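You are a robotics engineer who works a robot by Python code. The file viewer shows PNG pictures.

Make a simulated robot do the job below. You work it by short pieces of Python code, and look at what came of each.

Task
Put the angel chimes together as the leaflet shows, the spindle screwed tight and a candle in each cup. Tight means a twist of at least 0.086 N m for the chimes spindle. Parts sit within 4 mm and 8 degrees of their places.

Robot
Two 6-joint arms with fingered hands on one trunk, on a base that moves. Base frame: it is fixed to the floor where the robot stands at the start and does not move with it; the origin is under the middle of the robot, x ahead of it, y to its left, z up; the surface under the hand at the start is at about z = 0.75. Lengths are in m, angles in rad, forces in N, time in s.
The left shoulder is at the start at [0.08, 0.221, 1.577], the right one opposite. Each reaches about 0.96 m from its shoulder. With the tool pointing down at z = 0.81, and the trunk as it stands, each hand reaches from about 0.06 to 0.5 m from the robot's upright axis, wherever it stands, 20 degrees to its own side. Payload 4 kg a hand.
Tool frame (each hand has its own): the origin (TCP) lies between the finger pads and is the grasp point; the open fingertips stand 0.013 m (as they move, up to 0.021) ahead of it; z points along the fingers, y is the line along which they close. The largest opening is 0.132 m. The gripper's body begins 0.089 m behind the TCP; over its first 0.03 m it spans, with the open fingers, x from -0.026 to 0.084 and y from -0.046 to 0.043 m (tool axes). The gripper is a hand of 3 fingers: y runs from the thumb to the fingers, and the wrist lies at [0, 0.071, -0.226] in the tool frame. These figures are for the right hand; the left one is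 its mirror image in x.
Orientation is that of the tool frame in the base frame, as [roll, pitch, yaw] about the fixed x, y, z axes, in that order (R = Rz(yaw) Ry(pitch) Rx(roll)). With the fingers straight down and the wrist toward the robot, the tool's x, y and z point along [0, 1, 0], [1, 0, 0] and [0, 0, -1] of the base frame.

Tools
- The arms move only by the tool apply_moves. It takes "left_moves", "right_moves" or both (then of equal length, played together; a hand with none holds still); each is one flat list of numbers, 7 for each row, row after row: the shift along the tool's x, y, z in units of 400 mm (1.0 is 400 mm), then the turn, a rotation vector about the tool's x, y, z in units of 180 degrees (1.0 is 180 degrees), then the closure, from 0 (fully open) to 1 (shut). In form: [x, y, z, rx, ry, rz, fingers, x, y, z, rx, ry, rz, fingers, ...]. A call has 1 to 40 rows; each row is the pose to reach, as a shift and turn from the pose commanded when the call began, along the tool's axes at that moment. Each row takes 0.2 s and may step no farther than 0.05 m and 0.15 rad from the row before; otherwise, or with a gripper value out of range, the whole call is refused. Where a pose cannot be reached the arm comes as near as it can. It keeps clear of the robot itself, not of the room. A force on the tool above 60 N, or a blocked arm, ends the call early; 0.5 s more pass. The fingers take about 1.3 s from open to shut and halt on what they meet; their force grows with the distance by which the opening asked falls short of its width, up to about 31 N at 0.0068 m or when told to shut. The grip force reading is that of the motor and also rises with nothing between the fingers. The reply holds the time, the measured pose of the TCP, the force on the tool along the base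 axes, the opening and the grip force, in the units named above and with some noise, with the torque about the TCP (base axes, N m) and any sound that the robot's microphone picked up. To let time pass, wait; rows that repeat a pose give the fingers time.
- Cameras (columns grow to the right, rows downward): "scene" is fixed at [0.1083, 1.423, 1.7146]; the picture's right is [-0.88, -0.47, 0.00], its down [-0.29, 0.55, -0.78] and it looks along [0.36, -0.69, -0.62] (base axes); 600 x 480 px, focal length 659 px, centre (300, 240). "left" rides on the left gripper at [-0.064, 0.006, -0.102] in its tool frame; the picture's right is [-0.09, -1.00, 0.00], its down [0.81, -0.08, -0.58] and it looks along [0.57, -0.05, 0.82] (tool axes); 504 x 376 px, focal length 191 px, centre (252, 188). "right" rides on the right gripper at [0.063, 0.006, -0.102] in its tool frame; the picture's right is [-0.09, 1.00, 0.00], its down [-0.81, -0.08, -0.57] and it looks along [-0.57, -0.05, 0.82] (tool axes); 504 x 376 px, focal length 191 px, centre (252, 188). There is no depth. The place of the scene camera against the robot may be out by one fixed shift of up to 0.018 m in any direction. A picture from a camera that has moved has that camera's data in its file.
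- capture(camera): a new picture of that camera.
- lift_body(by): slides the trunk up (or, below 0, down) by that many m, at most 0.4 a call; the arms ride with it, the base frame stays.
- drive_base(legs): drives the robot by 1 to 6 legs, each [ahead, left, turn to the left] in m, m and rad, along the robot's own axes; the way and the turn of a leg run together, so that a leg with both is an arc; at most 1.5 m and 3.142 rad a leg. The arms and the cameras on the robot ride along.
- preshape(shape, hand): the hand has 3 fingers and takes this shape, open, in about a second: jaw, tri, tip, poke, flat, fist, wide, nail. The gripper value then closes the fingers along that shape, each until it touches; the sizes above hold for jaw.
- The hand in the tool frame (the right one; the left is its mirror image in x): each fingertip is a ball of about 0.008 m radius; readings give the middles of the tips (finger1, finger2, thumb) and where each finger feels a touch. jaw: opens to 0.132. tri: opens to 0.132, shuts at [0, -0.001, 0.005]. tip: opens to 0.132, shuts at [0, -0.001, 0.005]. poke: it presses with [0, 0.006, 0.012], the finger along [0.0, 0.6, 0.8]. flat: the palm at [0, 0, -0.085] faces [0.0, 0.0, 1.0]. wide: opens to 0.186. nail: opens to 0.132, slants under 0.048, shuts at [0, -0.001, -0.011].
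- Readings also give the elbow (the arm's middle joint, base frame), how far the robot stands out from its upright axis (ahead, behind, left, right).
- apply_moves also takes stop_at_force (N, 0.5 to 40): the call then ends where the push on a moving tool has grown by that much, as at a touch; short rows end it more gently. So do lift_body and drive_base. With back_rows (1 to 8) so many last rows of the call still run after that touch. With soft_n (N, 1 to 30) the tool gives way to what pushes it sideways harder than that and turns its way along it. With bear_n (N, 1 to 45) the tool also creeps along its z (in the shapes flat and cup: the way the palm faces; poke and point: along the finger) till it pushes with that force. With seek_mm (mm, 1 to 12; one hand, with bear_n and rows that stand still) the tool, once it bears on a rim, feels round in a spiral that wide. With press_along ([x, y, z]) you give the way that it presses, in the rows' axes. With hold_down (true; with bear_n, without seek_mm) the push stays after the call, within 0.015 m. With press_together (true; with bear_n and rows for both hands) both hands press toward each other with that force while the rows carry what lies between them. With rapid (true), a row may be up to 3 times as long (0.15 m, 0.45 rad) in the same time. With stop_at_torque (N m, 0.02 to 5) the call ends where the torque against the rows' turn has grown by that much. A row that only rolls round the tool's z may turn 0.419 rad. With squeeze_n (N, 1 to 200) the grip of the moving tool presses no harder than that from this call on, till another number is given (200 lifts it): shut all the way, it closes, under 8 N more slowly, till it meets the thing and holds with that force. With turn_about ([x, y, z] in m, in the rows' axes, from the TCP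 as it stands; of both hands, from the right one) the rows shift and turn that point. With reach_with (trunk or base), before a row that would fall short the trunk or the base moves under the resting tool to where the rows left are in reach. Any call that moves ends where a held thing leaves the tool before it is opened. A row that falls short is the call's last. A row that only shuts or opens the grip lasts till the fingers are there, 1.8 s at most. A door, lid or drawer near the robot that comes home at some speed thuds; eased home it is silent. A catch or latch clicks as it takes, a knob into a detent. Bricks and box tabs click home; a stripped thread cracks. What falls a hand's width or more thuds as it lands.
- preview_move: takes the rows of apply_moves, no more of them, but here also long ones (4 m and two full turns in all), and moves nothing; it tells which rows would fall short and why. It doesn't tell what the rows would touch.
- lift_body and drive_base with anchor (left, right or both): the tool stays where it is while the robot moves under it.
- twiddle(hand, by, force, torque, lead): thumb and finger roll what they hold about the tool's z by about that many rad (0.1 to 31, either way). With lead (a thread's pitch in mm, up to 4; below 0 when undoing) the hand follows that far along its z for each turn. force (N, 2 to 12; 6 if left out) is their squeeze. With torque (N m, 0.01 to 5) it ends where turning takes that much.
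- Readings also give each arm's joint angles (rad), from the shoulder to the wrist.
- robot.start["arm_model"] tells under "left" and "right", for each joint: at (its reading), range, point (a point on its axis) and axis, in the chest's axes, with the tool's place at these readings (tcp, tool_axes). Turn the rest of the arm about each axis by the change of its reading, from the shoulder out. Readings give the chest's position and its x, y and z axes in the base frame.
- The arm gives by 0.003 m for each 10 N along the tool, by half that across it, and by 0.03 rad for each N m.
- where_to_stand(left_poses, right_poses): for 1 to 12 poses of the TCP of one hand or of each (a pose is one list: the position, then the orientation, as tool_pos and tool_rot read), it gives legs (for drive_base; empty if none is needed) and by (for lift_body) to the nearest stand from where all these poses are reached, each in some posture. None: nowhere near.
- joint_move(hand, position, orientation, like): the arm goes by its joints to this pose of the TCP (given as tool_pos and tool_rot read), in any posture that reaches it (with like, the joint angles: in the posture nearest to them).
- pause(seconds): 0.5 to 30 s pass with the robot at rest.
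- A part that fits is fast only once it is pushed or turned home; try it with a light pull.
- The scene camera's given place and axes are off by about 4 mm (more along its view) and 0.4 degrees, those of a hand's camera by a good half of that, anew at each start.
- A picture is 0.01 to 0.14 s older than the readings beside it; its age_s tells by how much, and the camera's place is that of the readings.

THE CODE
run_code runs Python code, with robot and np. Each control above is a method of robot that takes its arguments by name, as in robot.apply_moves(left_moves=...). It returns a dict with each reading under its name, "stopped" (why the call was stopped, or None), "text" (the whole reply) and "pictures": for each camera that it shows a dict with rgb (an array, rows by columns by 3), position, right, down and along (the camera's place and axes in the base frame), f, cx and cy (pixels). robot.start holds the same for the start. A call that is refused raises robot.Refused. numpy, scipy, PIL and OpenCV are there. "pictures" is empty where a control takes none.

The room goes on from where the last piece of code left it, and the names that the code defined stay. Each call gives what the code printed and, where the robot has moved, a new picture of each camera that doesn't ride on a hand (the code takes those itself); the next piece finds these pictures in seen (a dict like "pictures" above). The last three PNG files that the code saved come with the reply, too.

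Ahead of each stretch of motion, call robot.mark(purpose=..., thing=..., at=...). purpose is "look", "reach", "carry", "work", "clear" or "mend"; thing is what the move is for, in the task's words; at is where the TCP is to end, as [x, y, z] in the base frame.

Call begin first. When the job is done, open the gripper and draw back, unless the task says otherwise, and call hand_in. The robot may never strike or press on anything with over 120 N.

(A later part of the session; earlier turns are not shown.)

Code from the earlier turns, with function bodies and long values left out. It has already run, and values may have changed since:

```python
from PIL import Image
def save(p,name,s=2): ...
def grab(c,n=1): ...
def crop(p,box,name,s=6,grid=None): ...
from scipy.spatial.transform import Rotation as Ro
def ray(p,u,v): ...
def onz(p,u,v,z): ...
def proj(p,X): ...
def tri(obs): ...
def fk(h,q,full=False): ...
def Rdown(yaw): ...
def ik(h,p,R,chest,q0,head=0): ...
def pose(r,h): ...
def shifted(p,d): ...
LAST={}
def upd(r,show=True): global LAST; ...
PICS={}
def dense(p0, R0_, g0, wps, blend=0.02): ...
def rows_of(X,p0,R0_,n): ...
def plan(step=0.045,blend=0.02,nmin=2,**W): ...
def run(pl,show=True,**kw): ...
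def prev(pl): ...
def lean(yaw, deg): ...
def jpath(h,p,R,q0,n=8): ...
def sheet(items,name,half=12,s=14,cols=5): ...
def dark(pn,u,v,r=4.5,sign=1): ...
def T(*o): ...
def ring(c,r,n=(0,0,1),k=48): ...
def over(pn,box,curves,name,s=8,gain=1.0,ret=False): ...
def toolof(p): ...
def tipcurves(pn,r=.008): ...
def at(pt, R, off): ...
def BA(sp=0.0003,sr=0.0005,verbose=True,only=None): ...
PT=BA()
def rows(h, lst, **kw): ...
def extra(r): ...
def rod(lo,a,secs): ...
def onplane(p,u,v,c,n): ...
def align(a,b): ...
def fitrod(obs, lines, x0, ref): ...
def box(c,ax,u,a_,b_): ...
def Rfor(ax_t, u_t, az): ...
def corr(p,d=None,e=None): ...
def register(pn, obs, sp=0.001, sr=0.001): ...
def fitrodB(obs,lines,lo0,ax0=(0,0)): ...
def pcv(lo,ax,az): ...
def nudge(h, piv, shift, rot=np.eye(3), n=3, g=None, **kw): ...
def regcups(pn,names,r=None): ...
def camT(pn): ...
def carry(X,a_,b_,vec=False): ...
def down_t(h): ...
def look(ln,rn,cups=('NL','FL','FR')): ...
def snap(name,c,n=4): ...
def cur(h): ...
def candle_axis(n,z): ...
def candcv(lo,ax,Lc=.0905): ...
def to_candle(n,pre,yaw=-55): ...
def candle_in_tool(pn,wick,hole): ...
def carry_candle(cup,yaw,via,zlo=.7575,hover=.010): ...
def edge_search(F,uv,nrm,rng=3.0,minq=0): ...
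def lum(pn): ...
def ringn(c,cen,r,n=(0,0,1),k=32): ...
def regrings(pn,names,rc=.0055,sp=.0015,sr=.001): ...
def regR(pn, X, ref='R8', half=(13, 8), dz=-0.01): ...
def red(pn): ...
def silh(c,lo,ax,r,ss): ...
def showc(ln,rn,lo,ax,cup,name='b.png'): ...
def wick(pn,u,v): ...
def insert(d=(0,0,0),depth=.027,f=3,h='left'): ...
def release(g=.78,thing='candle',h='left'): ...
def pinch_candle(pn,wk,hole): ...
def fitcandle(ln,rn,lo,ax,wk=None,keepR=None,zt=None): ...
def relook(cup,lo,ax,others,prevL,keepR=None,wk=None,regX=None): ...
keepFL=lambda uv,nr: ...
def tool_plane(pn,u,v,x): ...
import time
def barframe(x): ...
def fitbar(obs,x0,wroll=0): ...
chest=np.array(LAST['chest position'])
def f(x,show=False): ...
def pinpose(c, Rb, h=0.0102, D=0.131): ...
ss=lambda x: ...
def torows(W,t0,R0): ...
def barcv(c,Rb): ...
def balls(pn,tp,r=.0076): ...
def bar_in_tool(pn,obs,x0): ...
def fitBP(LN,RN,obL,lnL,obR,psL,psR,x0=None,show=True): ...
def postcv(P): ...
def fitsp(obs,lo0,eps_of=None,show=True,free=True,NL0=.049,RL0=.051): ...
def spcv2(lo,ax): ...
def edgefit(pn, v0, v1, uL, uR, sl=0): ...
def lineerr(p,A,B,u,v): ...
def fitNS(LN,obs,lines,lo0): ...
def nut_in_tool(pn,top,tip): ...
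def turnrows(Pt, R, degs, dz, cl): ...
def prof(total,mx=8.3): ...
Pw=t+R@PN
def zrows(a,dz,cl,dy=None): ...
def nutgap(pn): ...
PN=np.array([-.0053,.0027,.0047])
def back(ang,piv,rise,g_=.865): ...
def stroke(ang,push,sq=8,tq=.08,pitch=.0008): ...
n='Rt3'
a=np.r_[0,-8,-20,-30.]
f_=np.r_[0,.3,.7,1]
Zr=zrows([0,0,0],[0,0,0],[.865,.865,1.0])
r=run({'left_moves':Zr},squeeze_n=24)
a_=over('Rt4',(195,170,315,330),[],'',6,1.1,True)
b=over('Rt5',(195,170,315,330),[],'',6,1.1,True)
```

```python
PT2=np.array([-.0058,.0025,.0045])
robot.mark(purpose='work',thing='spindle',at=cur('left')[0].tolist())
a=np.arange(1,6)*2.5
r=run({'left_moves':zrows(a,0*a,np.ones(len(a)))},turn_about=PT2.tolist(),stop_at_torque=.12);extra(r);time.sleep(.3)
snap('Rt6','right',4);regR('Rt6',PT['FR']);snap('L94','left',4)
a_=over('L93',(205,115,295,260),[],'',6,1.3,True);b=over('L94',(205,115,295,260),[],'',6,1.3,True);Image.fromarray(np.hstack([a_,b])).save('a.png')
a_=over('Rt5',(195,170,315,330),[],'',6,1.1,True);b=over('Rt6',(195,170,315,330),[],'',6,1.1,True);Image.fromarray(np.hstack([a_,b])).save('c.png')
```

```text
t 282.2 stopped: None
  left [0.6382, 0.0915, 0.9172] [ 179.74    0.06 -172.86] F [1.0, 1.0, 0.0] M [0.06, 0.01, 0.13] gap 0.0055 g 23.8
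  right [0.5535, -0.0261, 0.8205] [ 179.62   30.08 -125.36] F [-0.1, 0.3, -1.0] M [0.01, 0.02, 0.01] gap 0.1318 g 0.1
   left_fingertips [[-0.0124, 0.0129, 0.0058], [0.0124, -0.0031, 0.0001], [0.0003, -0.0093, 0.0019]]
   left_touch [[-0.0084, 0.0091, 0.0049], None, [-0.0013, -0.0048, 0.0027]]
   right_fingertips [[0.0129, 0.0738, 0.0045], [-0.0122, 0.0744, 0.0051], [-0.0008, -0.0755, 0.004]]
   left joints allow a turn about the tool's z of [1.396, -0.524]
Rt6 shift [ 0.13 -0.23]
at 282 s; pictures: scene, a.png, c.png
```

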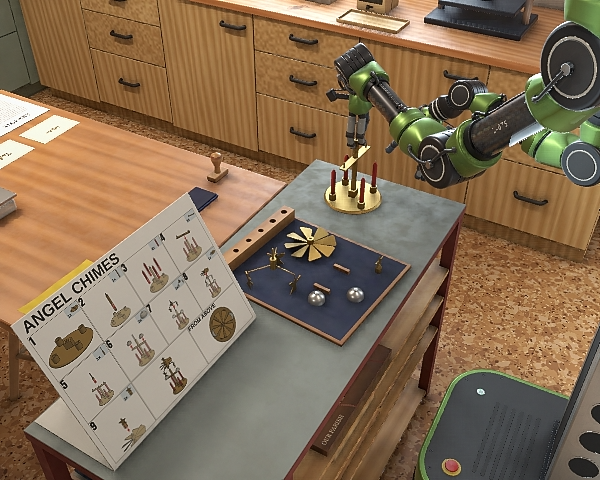

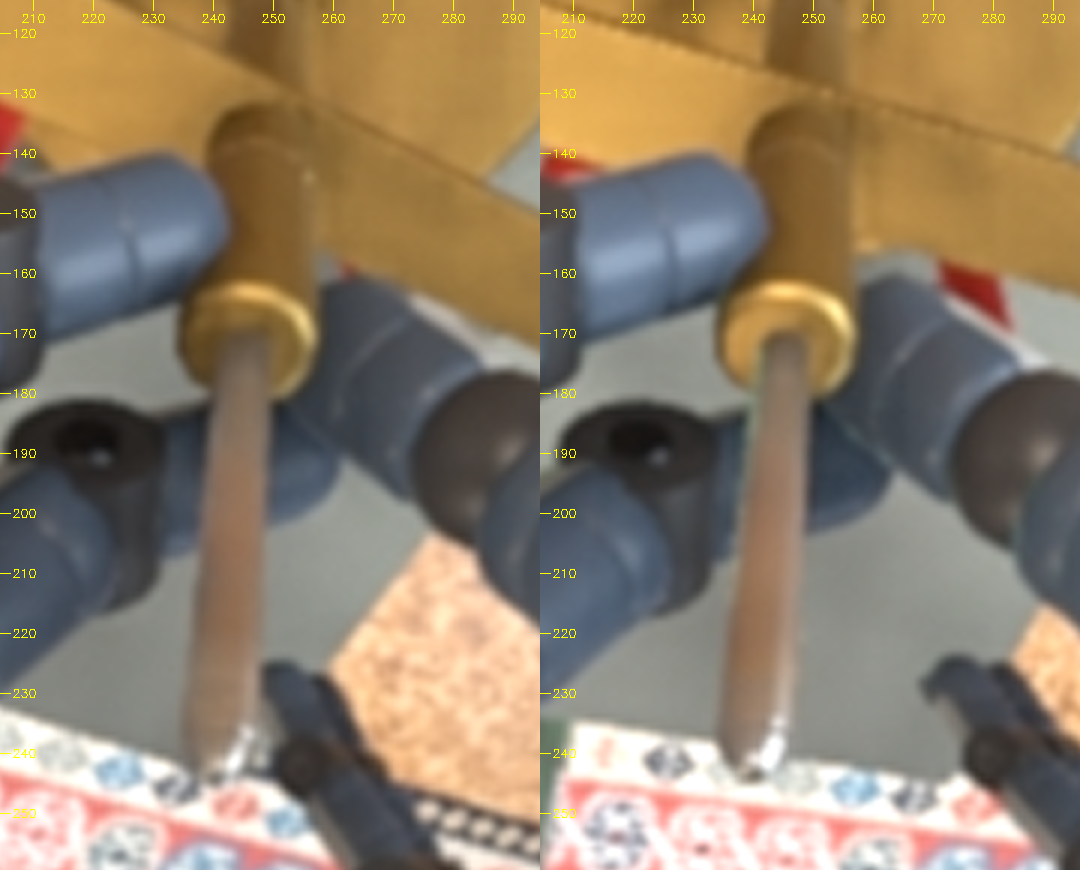

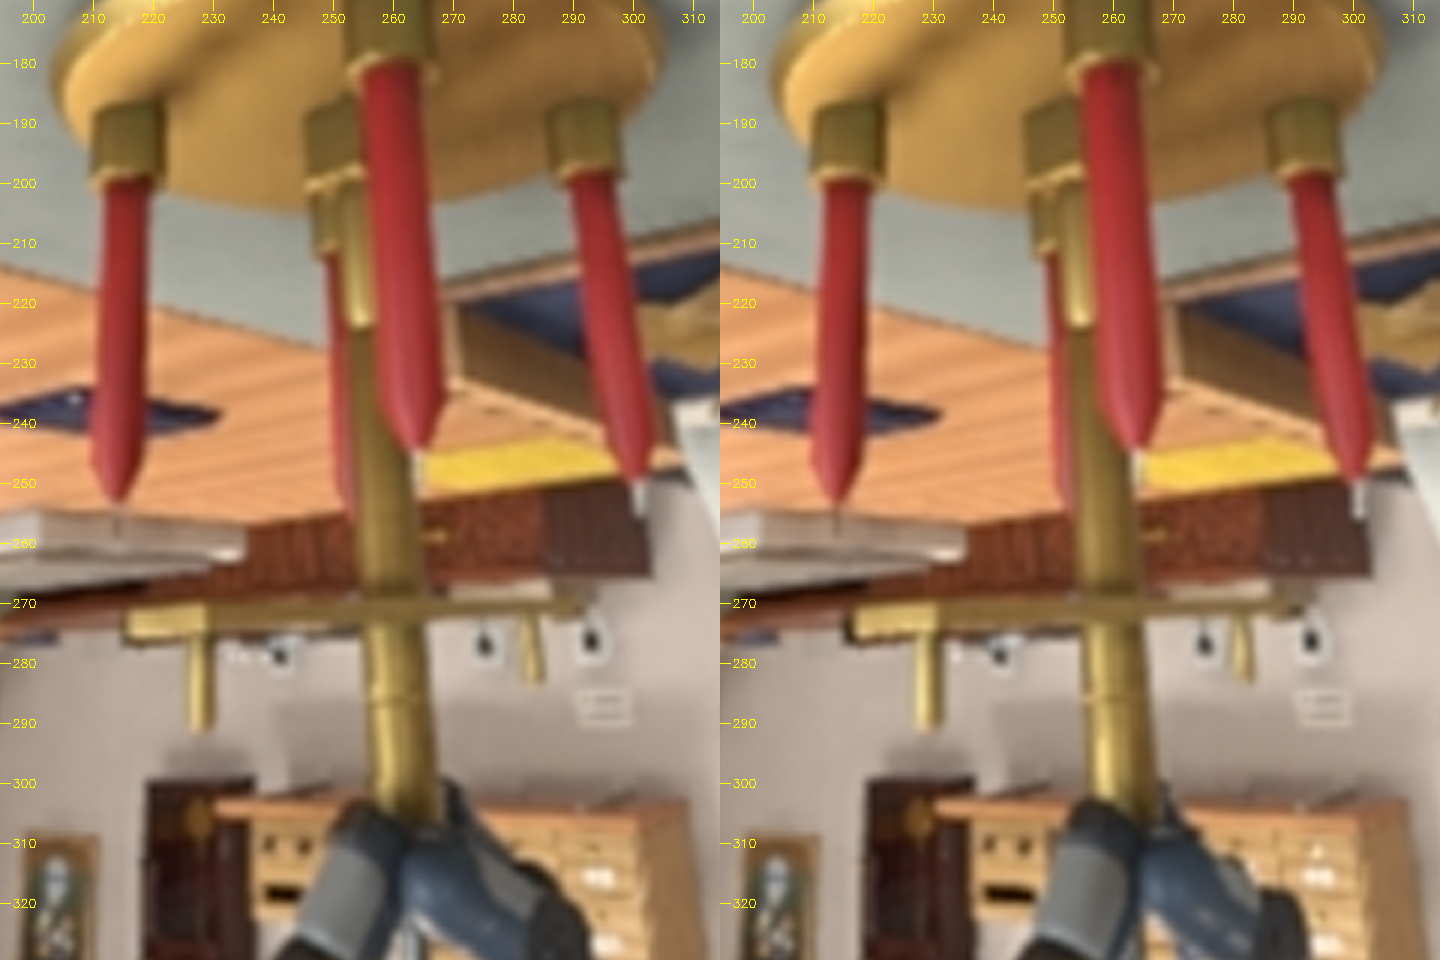

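```python
Ms=[]
for i in range(3):
    r=upd(robot.pause(seconds=.5),False);Ms.append(r['left_moment']);print(r['left_moment'],r['left_mean force'],r['left_gripper_force'],r.get('heard'))
print(np.mean(Ms,0))
```

```text
[0.11, -0.01, 0.08] [0.66, 0.42, -0.35] 24.0 None
[0.07, 0.02, 0.11] [0.75, 0.51, 0.25] 24.2 None
[0.07, -0.02, 0.1] [0.6, 0.51, 0.11] 24.2 None
[ 0.0833 -0.0033  0.0967]
at 284 s; pictures: scene
```

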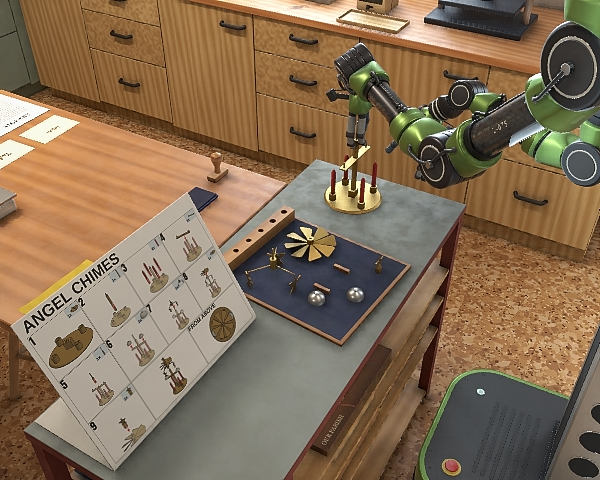

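```python
a=np.array([1.3,2.7,4.])
r=run({'left_moves':zrows(a,0*a,np.ones(len(a)))},turn_about=PT2.tolist(),stop_at_torque=.05);extra(r);Ms=[r['left_moment']]
for i in range(2):
    r=upd(robot.pause(seconds=.5),False);Ms.append(r['left_moment']);print(r['left_moment'],r['left_mean force'],r['left_gripper_force'],r.get('heard'))
print(np.mean(Ms,0))
snap('Rt7','right',4);regR('Rt7',PT['FR']);snap('L95','left',4)
a_=over('L94',(205,115,295,260),[],'',6,1.3,True);b=over('L95',(205,115,295,260),[],'',6,1.3,True);Image.fromarray(np.hstack([a_,b])).save('a.png')
a_=over('Rt6',(195,170,315,330),[],'',6,1.1,True);b=over('Rt7',(195,170,315,330),[],'',6,1.1,True);Image.fromarray(np.hstack([a_,b])).save('c.png')
```

```text
t 284.8 stopped: None
  left [0.6385, 0.0925, 0.9173] [ 179.79   -0.23 -176.93] F [-0.2, 0.8, 0.5] M [0.1, -0.01, 0.1] gap 0.0053 g 24.4
  right [0.5536, -0.026, 0.8204] [ 179.62   30.08 -125.36] F [0.9, -0.2, 1.0] M [0.0, 0.02, -0.01] gap 0.1318 g 0.1
   left_fingertips [[-0.0125, 0.0128, 0.0047], [0.0124, -0.0031, 0.0001], [0.0001, -0.0082, 0.0038]]
   left_touch [[-0.0088, 0.0087, 0.0056], None, [-0.0009, -0.0039, 0.0019]]
   right_fingertips [[0.0129, 0.0738, 0.0045], [-0.0122, 0.0744, 0.0051], [-0.0008, -0.0755, 0.004]]
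   left joints allow a turn about the tool's z of [1.222, -0.698]
[0.07, 0.01, 0.09] [0.2, 0.11, -0.27] 24.4 None
[0.05, -0.02, 0.07] [0.03, 0.24, 0.26] 24.5 None
[ 0.0733 -0.0067  0.0867]
Rt7 shift [ 0.11 -0.21]
at 286 s; pictures: scene, a.png, c.png
```

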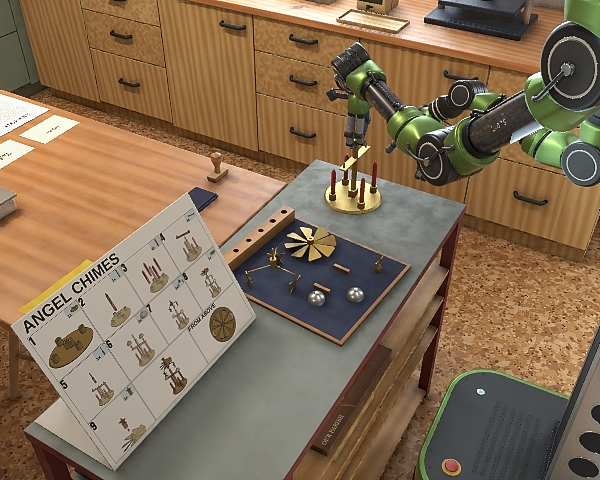

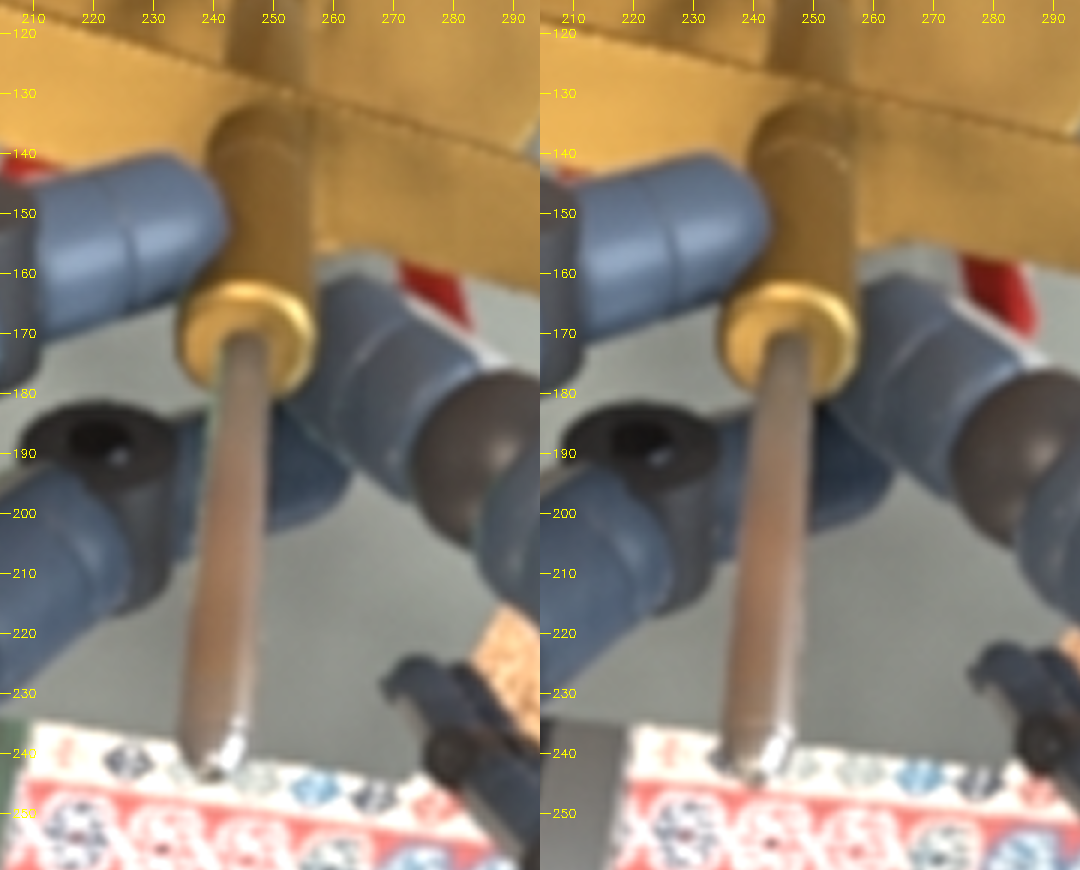

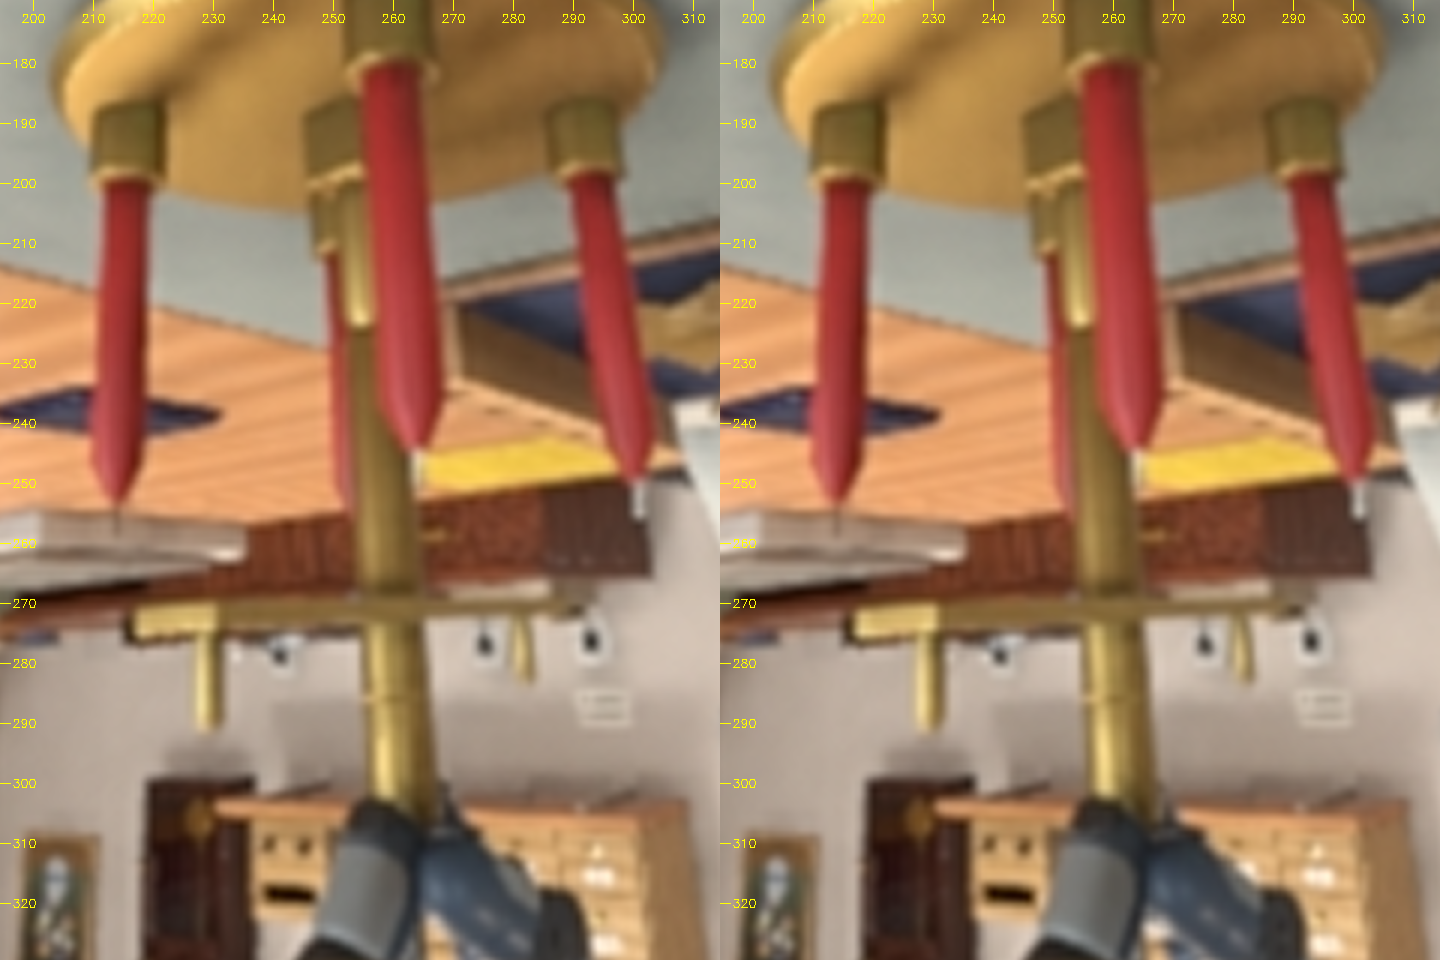

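```python
a=np.arange(1,6)*2.8
r=run({'left_moves':zrows(a,0*a,np.ones(len(a)))},turn_about=PT2.tolist(),stop_at_torque=.055);extra(r);Ms=[r['left_moment']]
for i in range(2):
    r=upd(robot.pause(seconds=.5),False);Ms.append(r['left_moment']);print(r['left_moment'],r['left_mean force'],r['left_gripper_force'],r.get('heard'))
print(np.mean(Ms,0))
snap('Rt8','right',4);regR('Rt8',PT['FR']);snap('L96','left',4)
a_=over('L95',(205,115,295,260),[],'',6,1.3,True);b=over('L96',(205,115,295,260),[],'',6,1.3,True);Image.fromarray(np.hstack([a_,b])).save('a.png')
a_=over('Rt7',(195,170,315,330),[],'',6,1.1,True);b=over('Rt8',(195,170,315,330),[],'',6,1.1,True);Image.fromarray(np.hstack([a_,b])).save('c.png')
```

```text
t 287.3 stopped: None
  left [0.6398, 0.0956, 0.9163] [179.97   0.23 169.19] F [0.9, 0.3, -0.8] M [0.05, -0.01, 0.16] gap 0.0054 g 24.2
  right [0.5534, -0.026, 0.8206] [ 179.62   30.08 -125.36] F [-0.5, -0.4, -0.1] M [-0.01, -0.02, 0.01] gap 0.1318 g 0.1
   left_fingertips [[-0.0125, 0.0128, 0.0047], [0.0124, -0.0031, 0.0001], [-0.0002, -0.0102, 0.003]]
   left_touch [[-0.0102, 0.0081, 0.005], None, [-0.0005, -0.0034, 0.0022]]
   right_fingertips [[0.0129, 0.0738, 0.0045], [-0.0122, 0.0744, 0.0051], [-0.0008, -0.0755, 0.004]]
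   left joints allow a turn about the tool's z of [1.047, -0.873]
[0.02, -0.01, 0.13] [-0.06, 0.2, -0.1] 24.0 None
[0.06, -0.02, 0.11] [0.75, 0.46, 0.1] 24.2 None
[ 0.0433 -0.0133  0.1333]
Rt8 shift [ 0.12 -0.24]
at 288 s; pictures: scene, a.png, c.png
```

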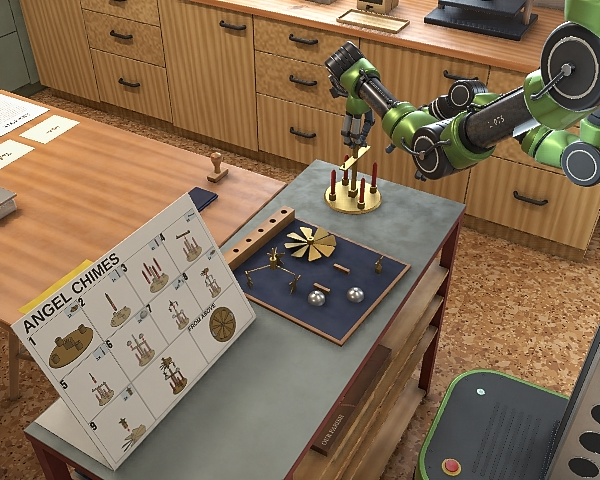

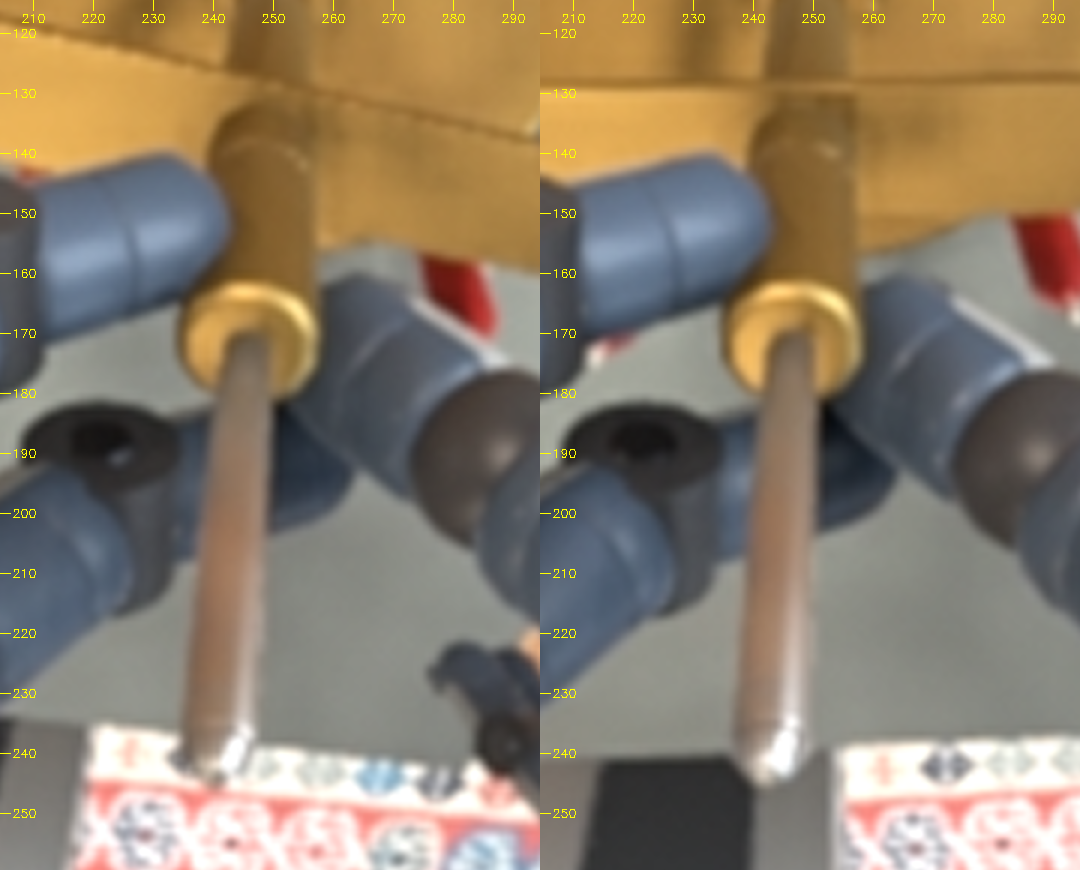

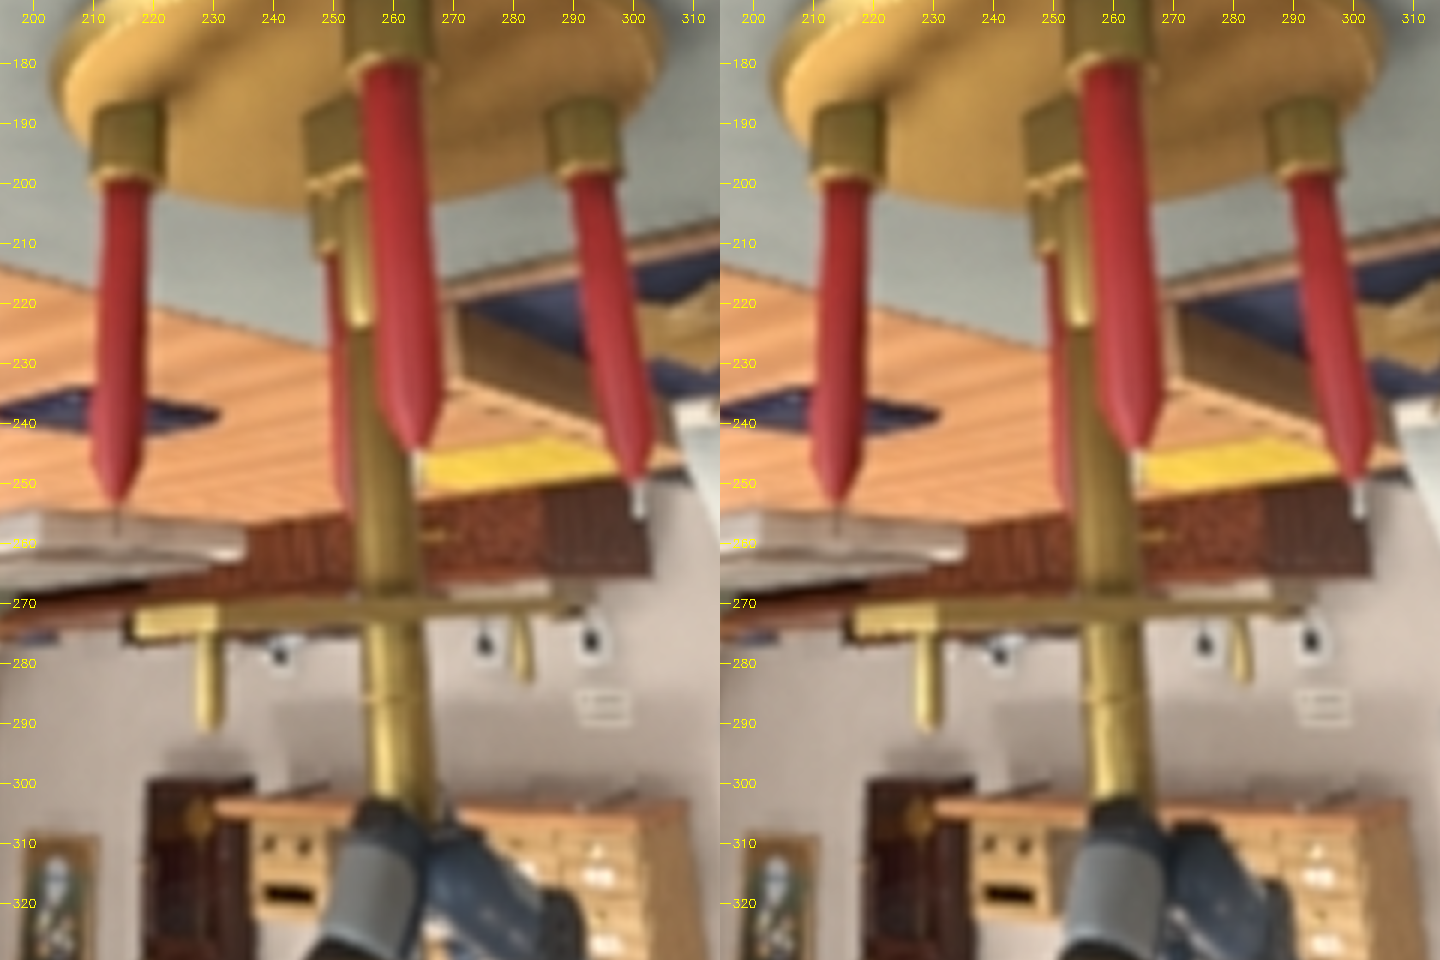

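```python
snap('S31','scene',16)
a_=over('S31',(300,282,335,314),[],'',24,1.,True);b=over('S31',(338,278,373,310),[],'',24,1.,True);Image.fromarray(np.hstack([a_,b])).save('a.png')
for k,p in PICS.items():
    if p['cam']=='left':
        for nm,X in [('bell1',[.56,.48,.77]),('bell2',[.49,.435,.77])]:
            X=np.array(X);uv=proj(corr(k),X);dd=(X-p['position'])@p['along']
            if dd>0 and -10<uv[0]<514 and -10<uv[1]<330: print(k,nm,uv.round(),round(dd,3),end=' | ')
    if p['cam']=='right' and k in ('R0','R1','R2','R3'):
        print(k,proj(corr(k),np.array([.5,.435,.77])))
```

```text
R0 [ -139.0623 -1436.9539]
R1 [  18.6979 -363.0805]
L2 bell1 [272.  55.] 0.383 | L2 bell2 [243.  13.] 0.347 | R2 [369.2821 147.5494]
L3 bell1 [288.  57.] 0.22 | R3 [396.9709 218.2181]
L3b bell1 [288.  57.] 0.22 | L70 bell2 [  3. 170.] 0.283 | L71 bell2 [  2. 172.] 0.28 | L72 bell2 [ -9. 173.] 0.271 | L78 bell2 [  1. 184.] 0.227 | L82 bell1 [189. 272.] 0.453 | L82 bell2 [224. 275.] 0.45 | L84 bell1 [185. 271.] 0.447 | L84 bell2 [221. 272.] 0.449 | L85 bell1 [184. 271.] 0.448 | L85 bell2 [220. 272.] 0.45 | L86 bell1 [184. 271.] 0.447 | L86 bell2 [220. 272.] 0.45 | L87 bell1 [184. 271.] 0.447 | L87 bell2 [220. 272.] 0.449 | L88 bell1 [182. 272.] 0.446 | L88 bell2 [218. 273.] 0.448 | L89 bell1 [206. 276.] 0.457 | L89 bell2 [241. 274.] 0.453 | L91 bell1 [ 15. 187.] 0.309 | L91 bell2 [ 69. 217.] 0.346 | L94 bell2 [  1. 162.] 0.283 | L95 bell2 [ 19. 178.] 0.298 | L96 bell1 [ 15. 188.] 0.307 | L96 bell2 [ 70. 218.] 0.344 |
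at 288 s; pictures: a.png
```

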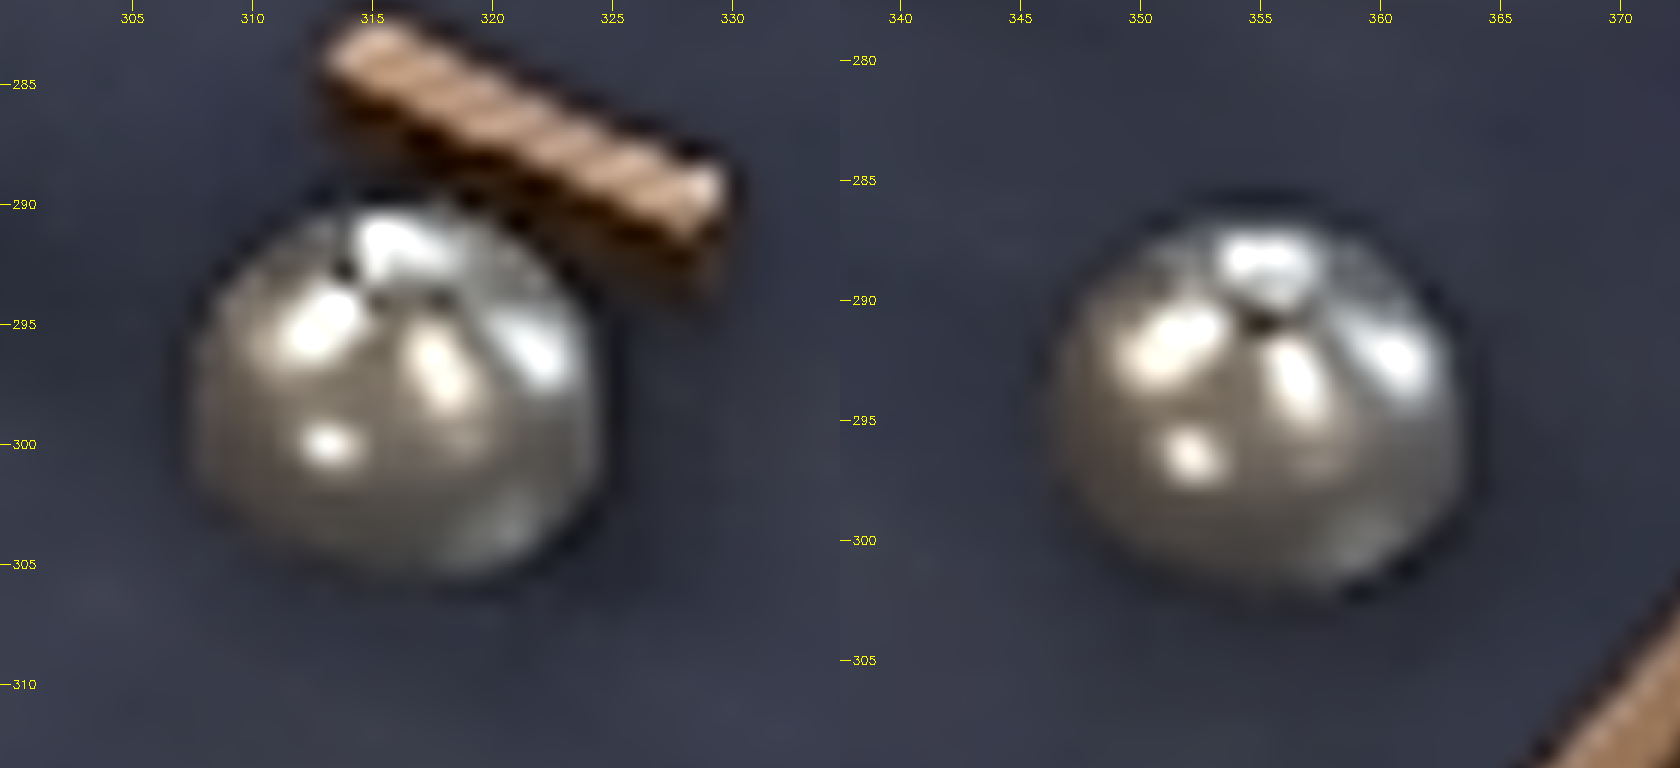

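```python
a_=over('L3b',(255,22,320,87),[],'',13,1.2,True);b=over('L0',(135,-20,200,45),[],'',13,1.2,True);Image.fromarray(np.hstack([a_,b])).save('a.png')
a_=over('R3',(365,190,430,255),[],'',13,1.3,True);b=over('R2',(340,115,405,180),[],'',13,1.3,True);Image.fromarray(np.hstack([a_,b])).save('b.png')
print([ (k,proj(corr(k),np.array([.48,.435,.77])).round(),proj(corr(k),np.array([.55,.48,.77])).round()) for k in ['R4','R5','R8','L53','L54'] if k in PICS])
crop(PICS['L3b'],(0,0,504,376),'c.png',3,20)
```

```text
[('R4', array([408., 216.]), array([376., 226.])), ('R5', array([408., 216.]), array([376., 226.])), ('R8', array([407., 216.]), array([376., 225.])), ('L53', array([ 208., -143.]), array([ 342., -175.])), ('L54', array([147., -15.]), array([ 287., -187.]))]
at 288 s; pictures: a.png, b.png, c.png
```

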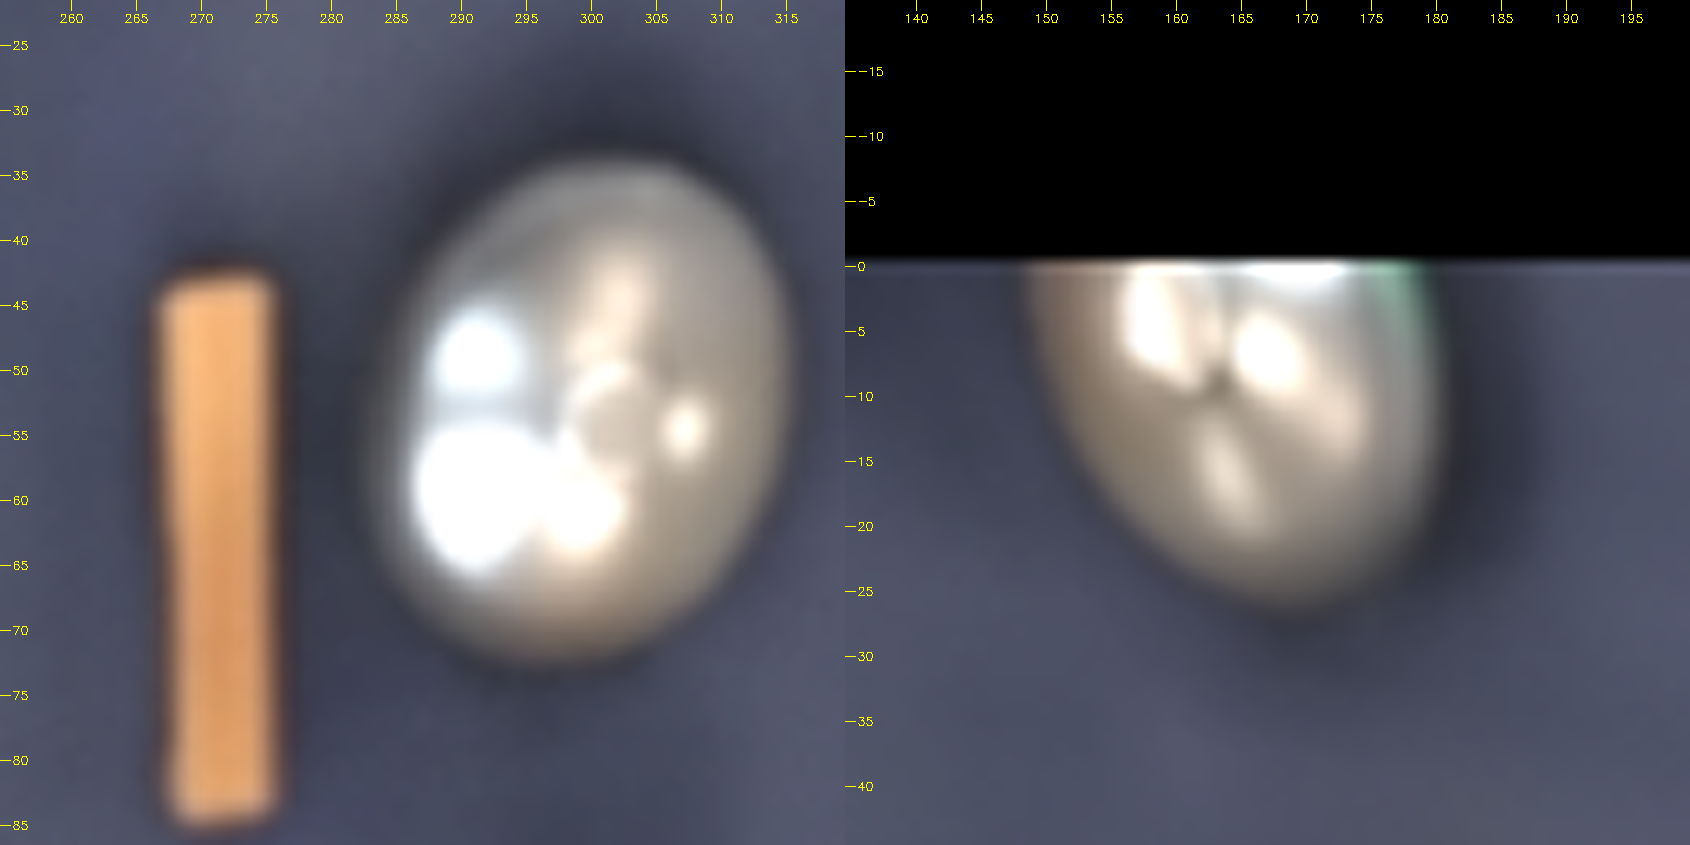

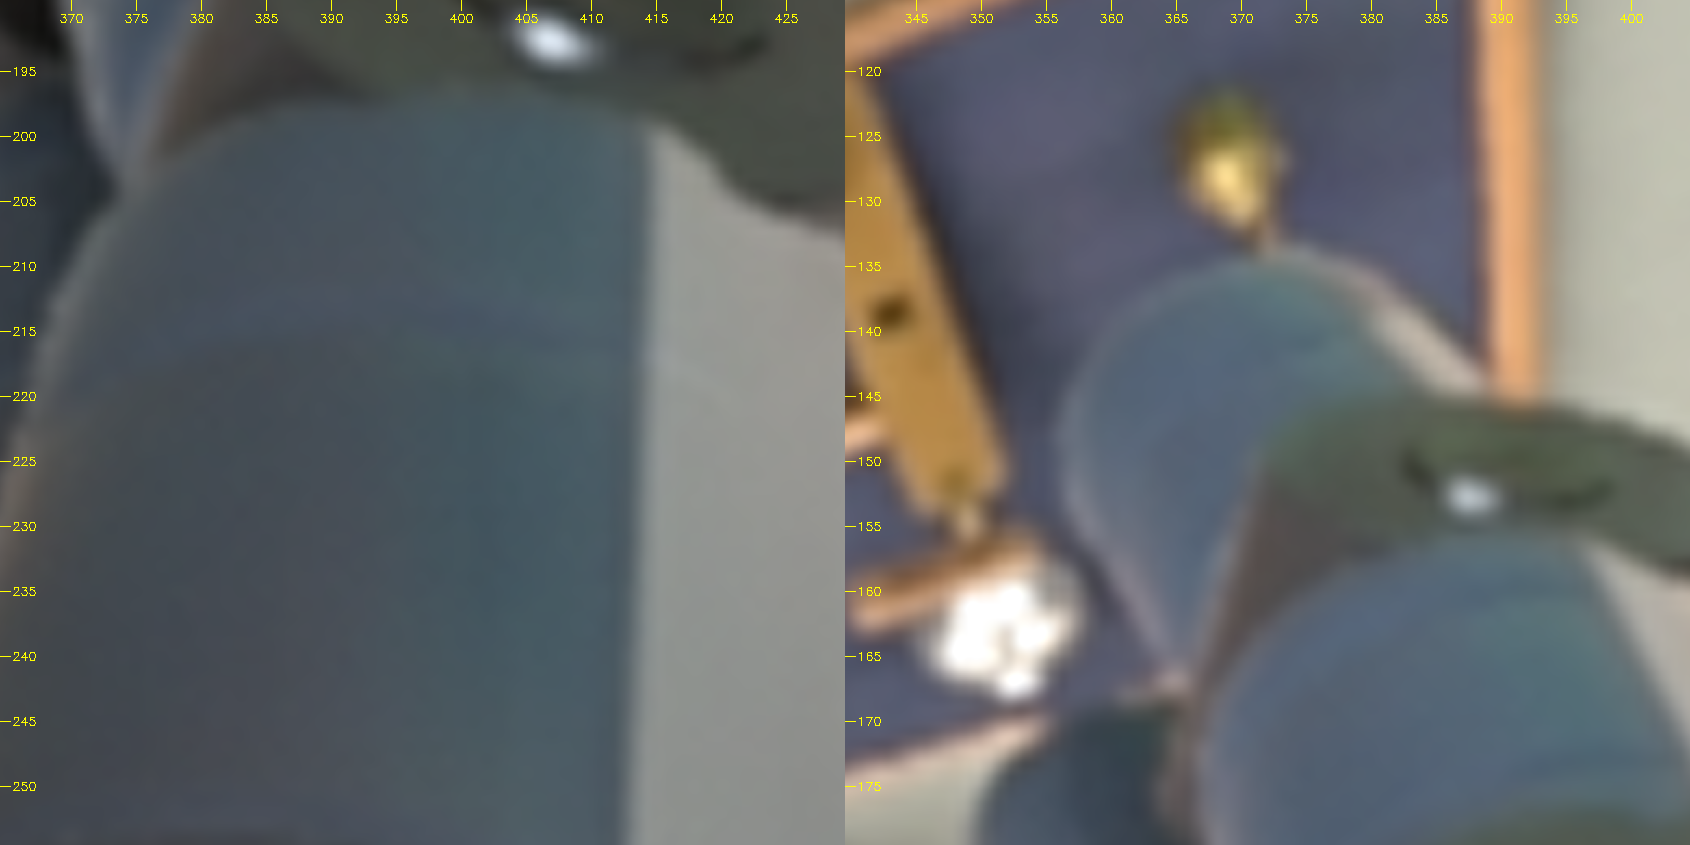

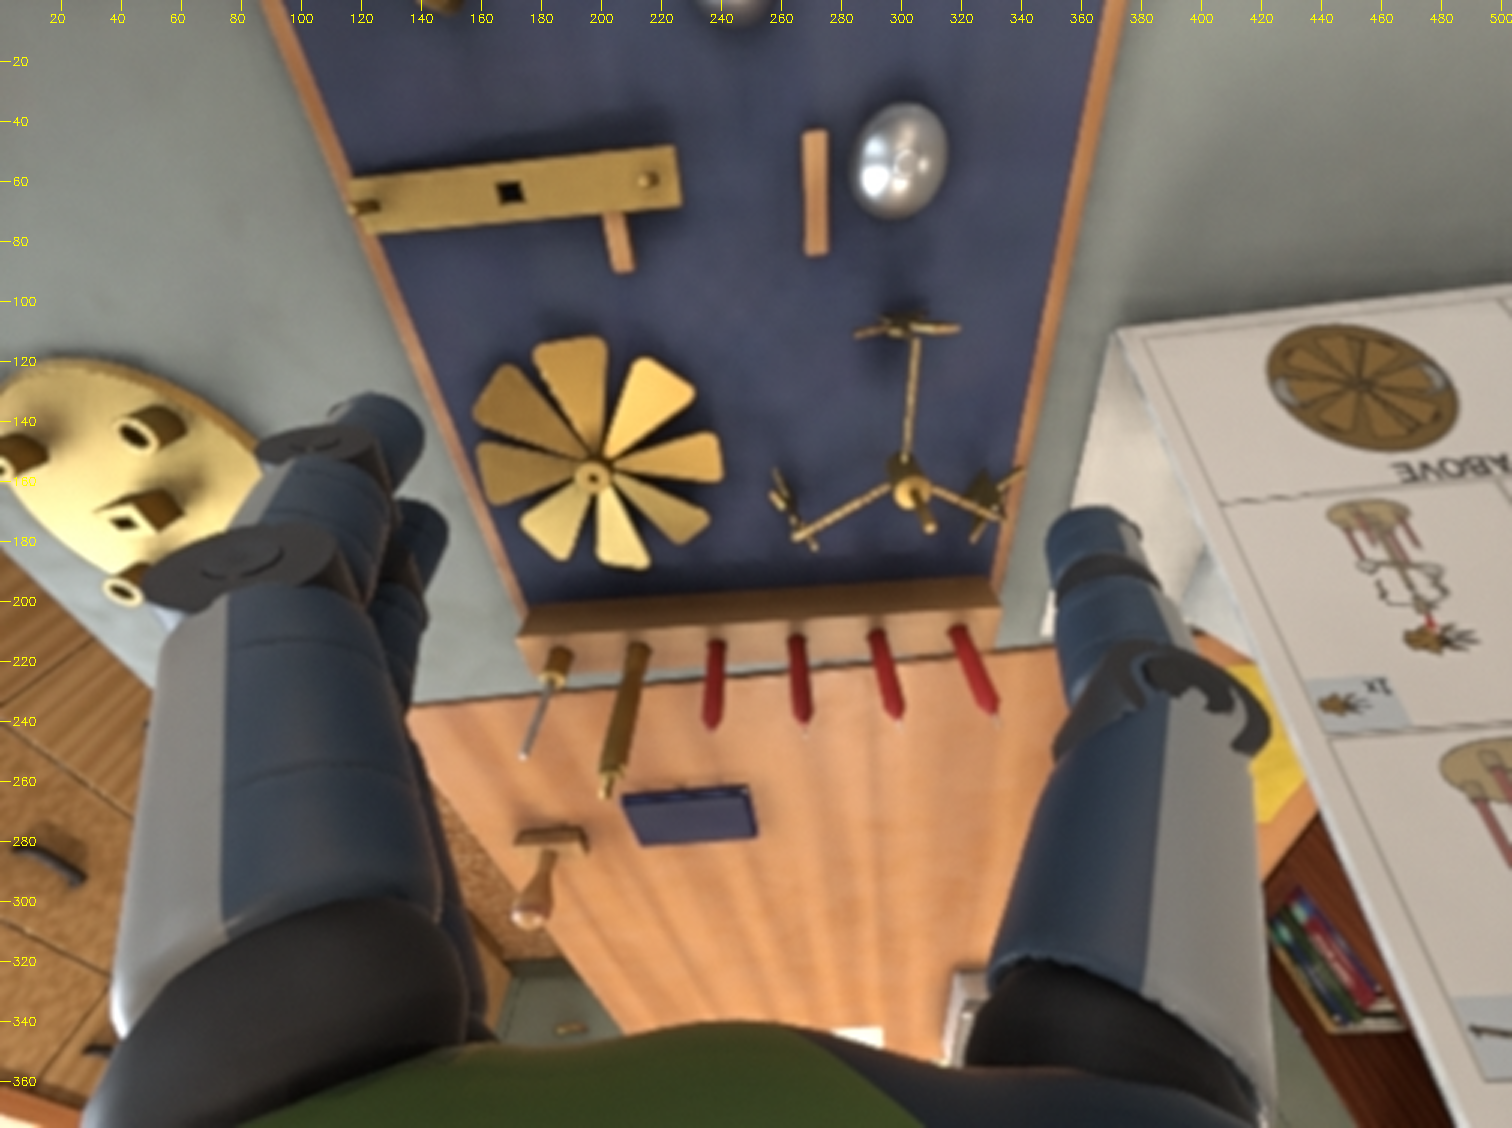

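```python
pS=corr('S31');FLOOR=.7585
B1=onz(pS,316.0,299.8,FLOOR+.001);B2=onz(pS,355.0,296.1,FLOOR+.001);print(B1,B2,onz(pS,316.3,292.3,FLOOR+.022),onz(pS,355.3,288.7,FLOOR+.022))
t0,R0=cur('left');y0=np.degrees(Ro.from_matrix(R0).as_euler('xyz'))[2]%360;y1=-55
hov=np.r_[B2[:2],.80]
N=36;W=[]
wy=np.array([np.clip((i-1.5)/3,0,1)*min(1,(N-i-.5)/2.5) for i in range(N)]).cumsum()
for k in range(1,N+1):
    s=k/N;sy=wy[k-1]/wy[-1];yaw=y0+(y1-y0)*sy
    sh=ss((s-.1)/.7);p=t0+(hov-t0)*[sh,sh,0];p[2]=t0[2]+.085*ss(s/.14)+(hov[2]-t0[2]-.085)*ss((s-.3)/.7)
    u=p-[.133,.485,0];u[2]=0;u/=np.linalg.norm(u);az=np.degrees(np.arctan2(u[1],u[0]))
    b=np.exp(-((yaw-az-90)/80)**2)*ss((s-.1)/.15)*ss((1-s)/.2)
    R=Ro.from_rotvec(np.cross(u,[0,0,1.])*np.radians(36)*b).as_matrix()@Rdown(yaw)
    W.append((p,R,.66*ss((s-.3)/.5)))
q=np.array(LAST['left_joint angles'])
for p,R,c_ in W[::3]+W[-1:]:
    q,e,m=ik('left',p,R,chest,q);print(p.round(3),q.round(2),round(e,4),round(m,2),round(c_,2),'cam',(p+R@[-.064,.006,-.102]).round(3),'wr',(p+R@[0,.071,-.226]).round(3))
print(max(np.linalg.norm(Ro.from_matrix(W[i][1].T@W[i+1][1]).as_rotvec()) for i in range(N-1)))
plT={'left_moves':torows(W,t0,R0)};r=prev(plT)
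```

```text
[0.5498 0.4937 0.7595] [0.4809 0.4441 0.7595] [0.5499 0.4929 0.7805] [0.4816 0.4438 0.7805]
[0.639 0.095 0.926] [-0.55  0.69  0.    1.1   0.65 -1.51  1.99] 0.0 0.49 0.0 cam [0.703 0.089 1.028] wr [0.652 0.165 1.152]
[0.638 0.095 0.993] [-0.55  0.75  0.    1.19  0.67 -1.68  2.02] 0.0 0.33 0.0 cam [0.702 0.084 1.095] wr [0.657 0.164 1.219]
[0.631 0.112 1.002] [-0.52  0.7   0.    1.3   0.75 -1.87  1.7 ] 0.0 0.14 0.0 cam [0.676 0.087 1.111] wr [0.651 0.186 1.226]
[0.613 0.151 1.002] [-0.49  0.54  0.    1.56  0.73 -2.01  1.33] 0.0125 0.0 0.0 cam [0.625 0.12  1.118] wr [0.616 0.229 1.226]
[0.589 0.205 0.998] [-0.46  0.28  0.    1.88  0.54 -2.01  0.87] 0.0447 0.0 0.03 cam [0.563 0.17  1.11 ] wr [0.566 0.275 1.223]
[0.562 0.265 0.98 ] [-0.43  0.06  0.    2.09  0.22 -2.01  0.32] 0.0479 0.0 0.13 cam [0.501 0.23  1.077] wr [0.507 0.316 1.204]
[0.534 0.327 0.952] [-0.4  -0.08  0.    2.19 -0.13 -2.01 -0.18] 0.0377 0.0 0.29 cam [0.451 0.291 1.032] wr [0.46  0.342 1.176]
[0.509 0.382 0.918] [-0.38 -0.14  0.    2.18 -0.44 -2.01 -0.67] 0.0259 0.0 0.45 cam [0.418 0.35  0.99 ] wr [0.44  0.355 1.143]
[0.491 0.423 0.882] [-0.37 -0.12  0.    2.1  -0.68 -2.01 -1.13] 0.004 0.0 0.58 cam [0.401 0.405 0.961] wr [0.436 0.367 1.106]
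[0.481 0.443 0.848] [-0.34 -0.15  0.    2.03 -0.74 -1.82 -1.48] 0.0 0.19 0.66 cam [0.4   0.446 0.937] wr [0.433 0.377 1.071]
[0.481 0.444 0.821] [-0.33 -0.17  0.    1.97 -0.7  -1.59 -1.8 ] 0.0 0.42 0.66 cam [0.414 0.469 0.918] wr [0.432 0.383 1.044]
[0.481 0.444 0.804] [-0.29 -0.2   0.    1.95 -0.58 -1.36 -2.13] 0.0 0.61 0.66 cam [0.434 0.489 0.905] wr [0.425 0.398 1.029]
[0.481 0.444 0.8  ] [-0.27 -0.21  0.    1.95 -0.54 -1.3  -2.23] 0.0 0.61 0.66 cam [0.439 0.493 0.902] wr [0.423 0.403 1.026]
0.1456182005052772
[36] left hand would fall short: row 10, 11, 12, 13, 14, 15, 16, 17, 18, 19, 20, 21, 22, 23, 24, 25, 26, 27, 28, 29, 30, 31, 32, 33, 34, 35, 36 (row 10: joint 5 at its end (1 is at the shoulder); short by 0.013 m and 0.105 rad; another posture of the arm reaches the last pose; with reach_with the robot looks for a place from which the rows are in reach)
left fingertips at the last pose, as now bent (base frame): [[0.464, 0.447, 0.796], [0.491, 0.436, 0.801], [0.49, 0.45, 0.798]]
at 288 s; pictures: scene
```

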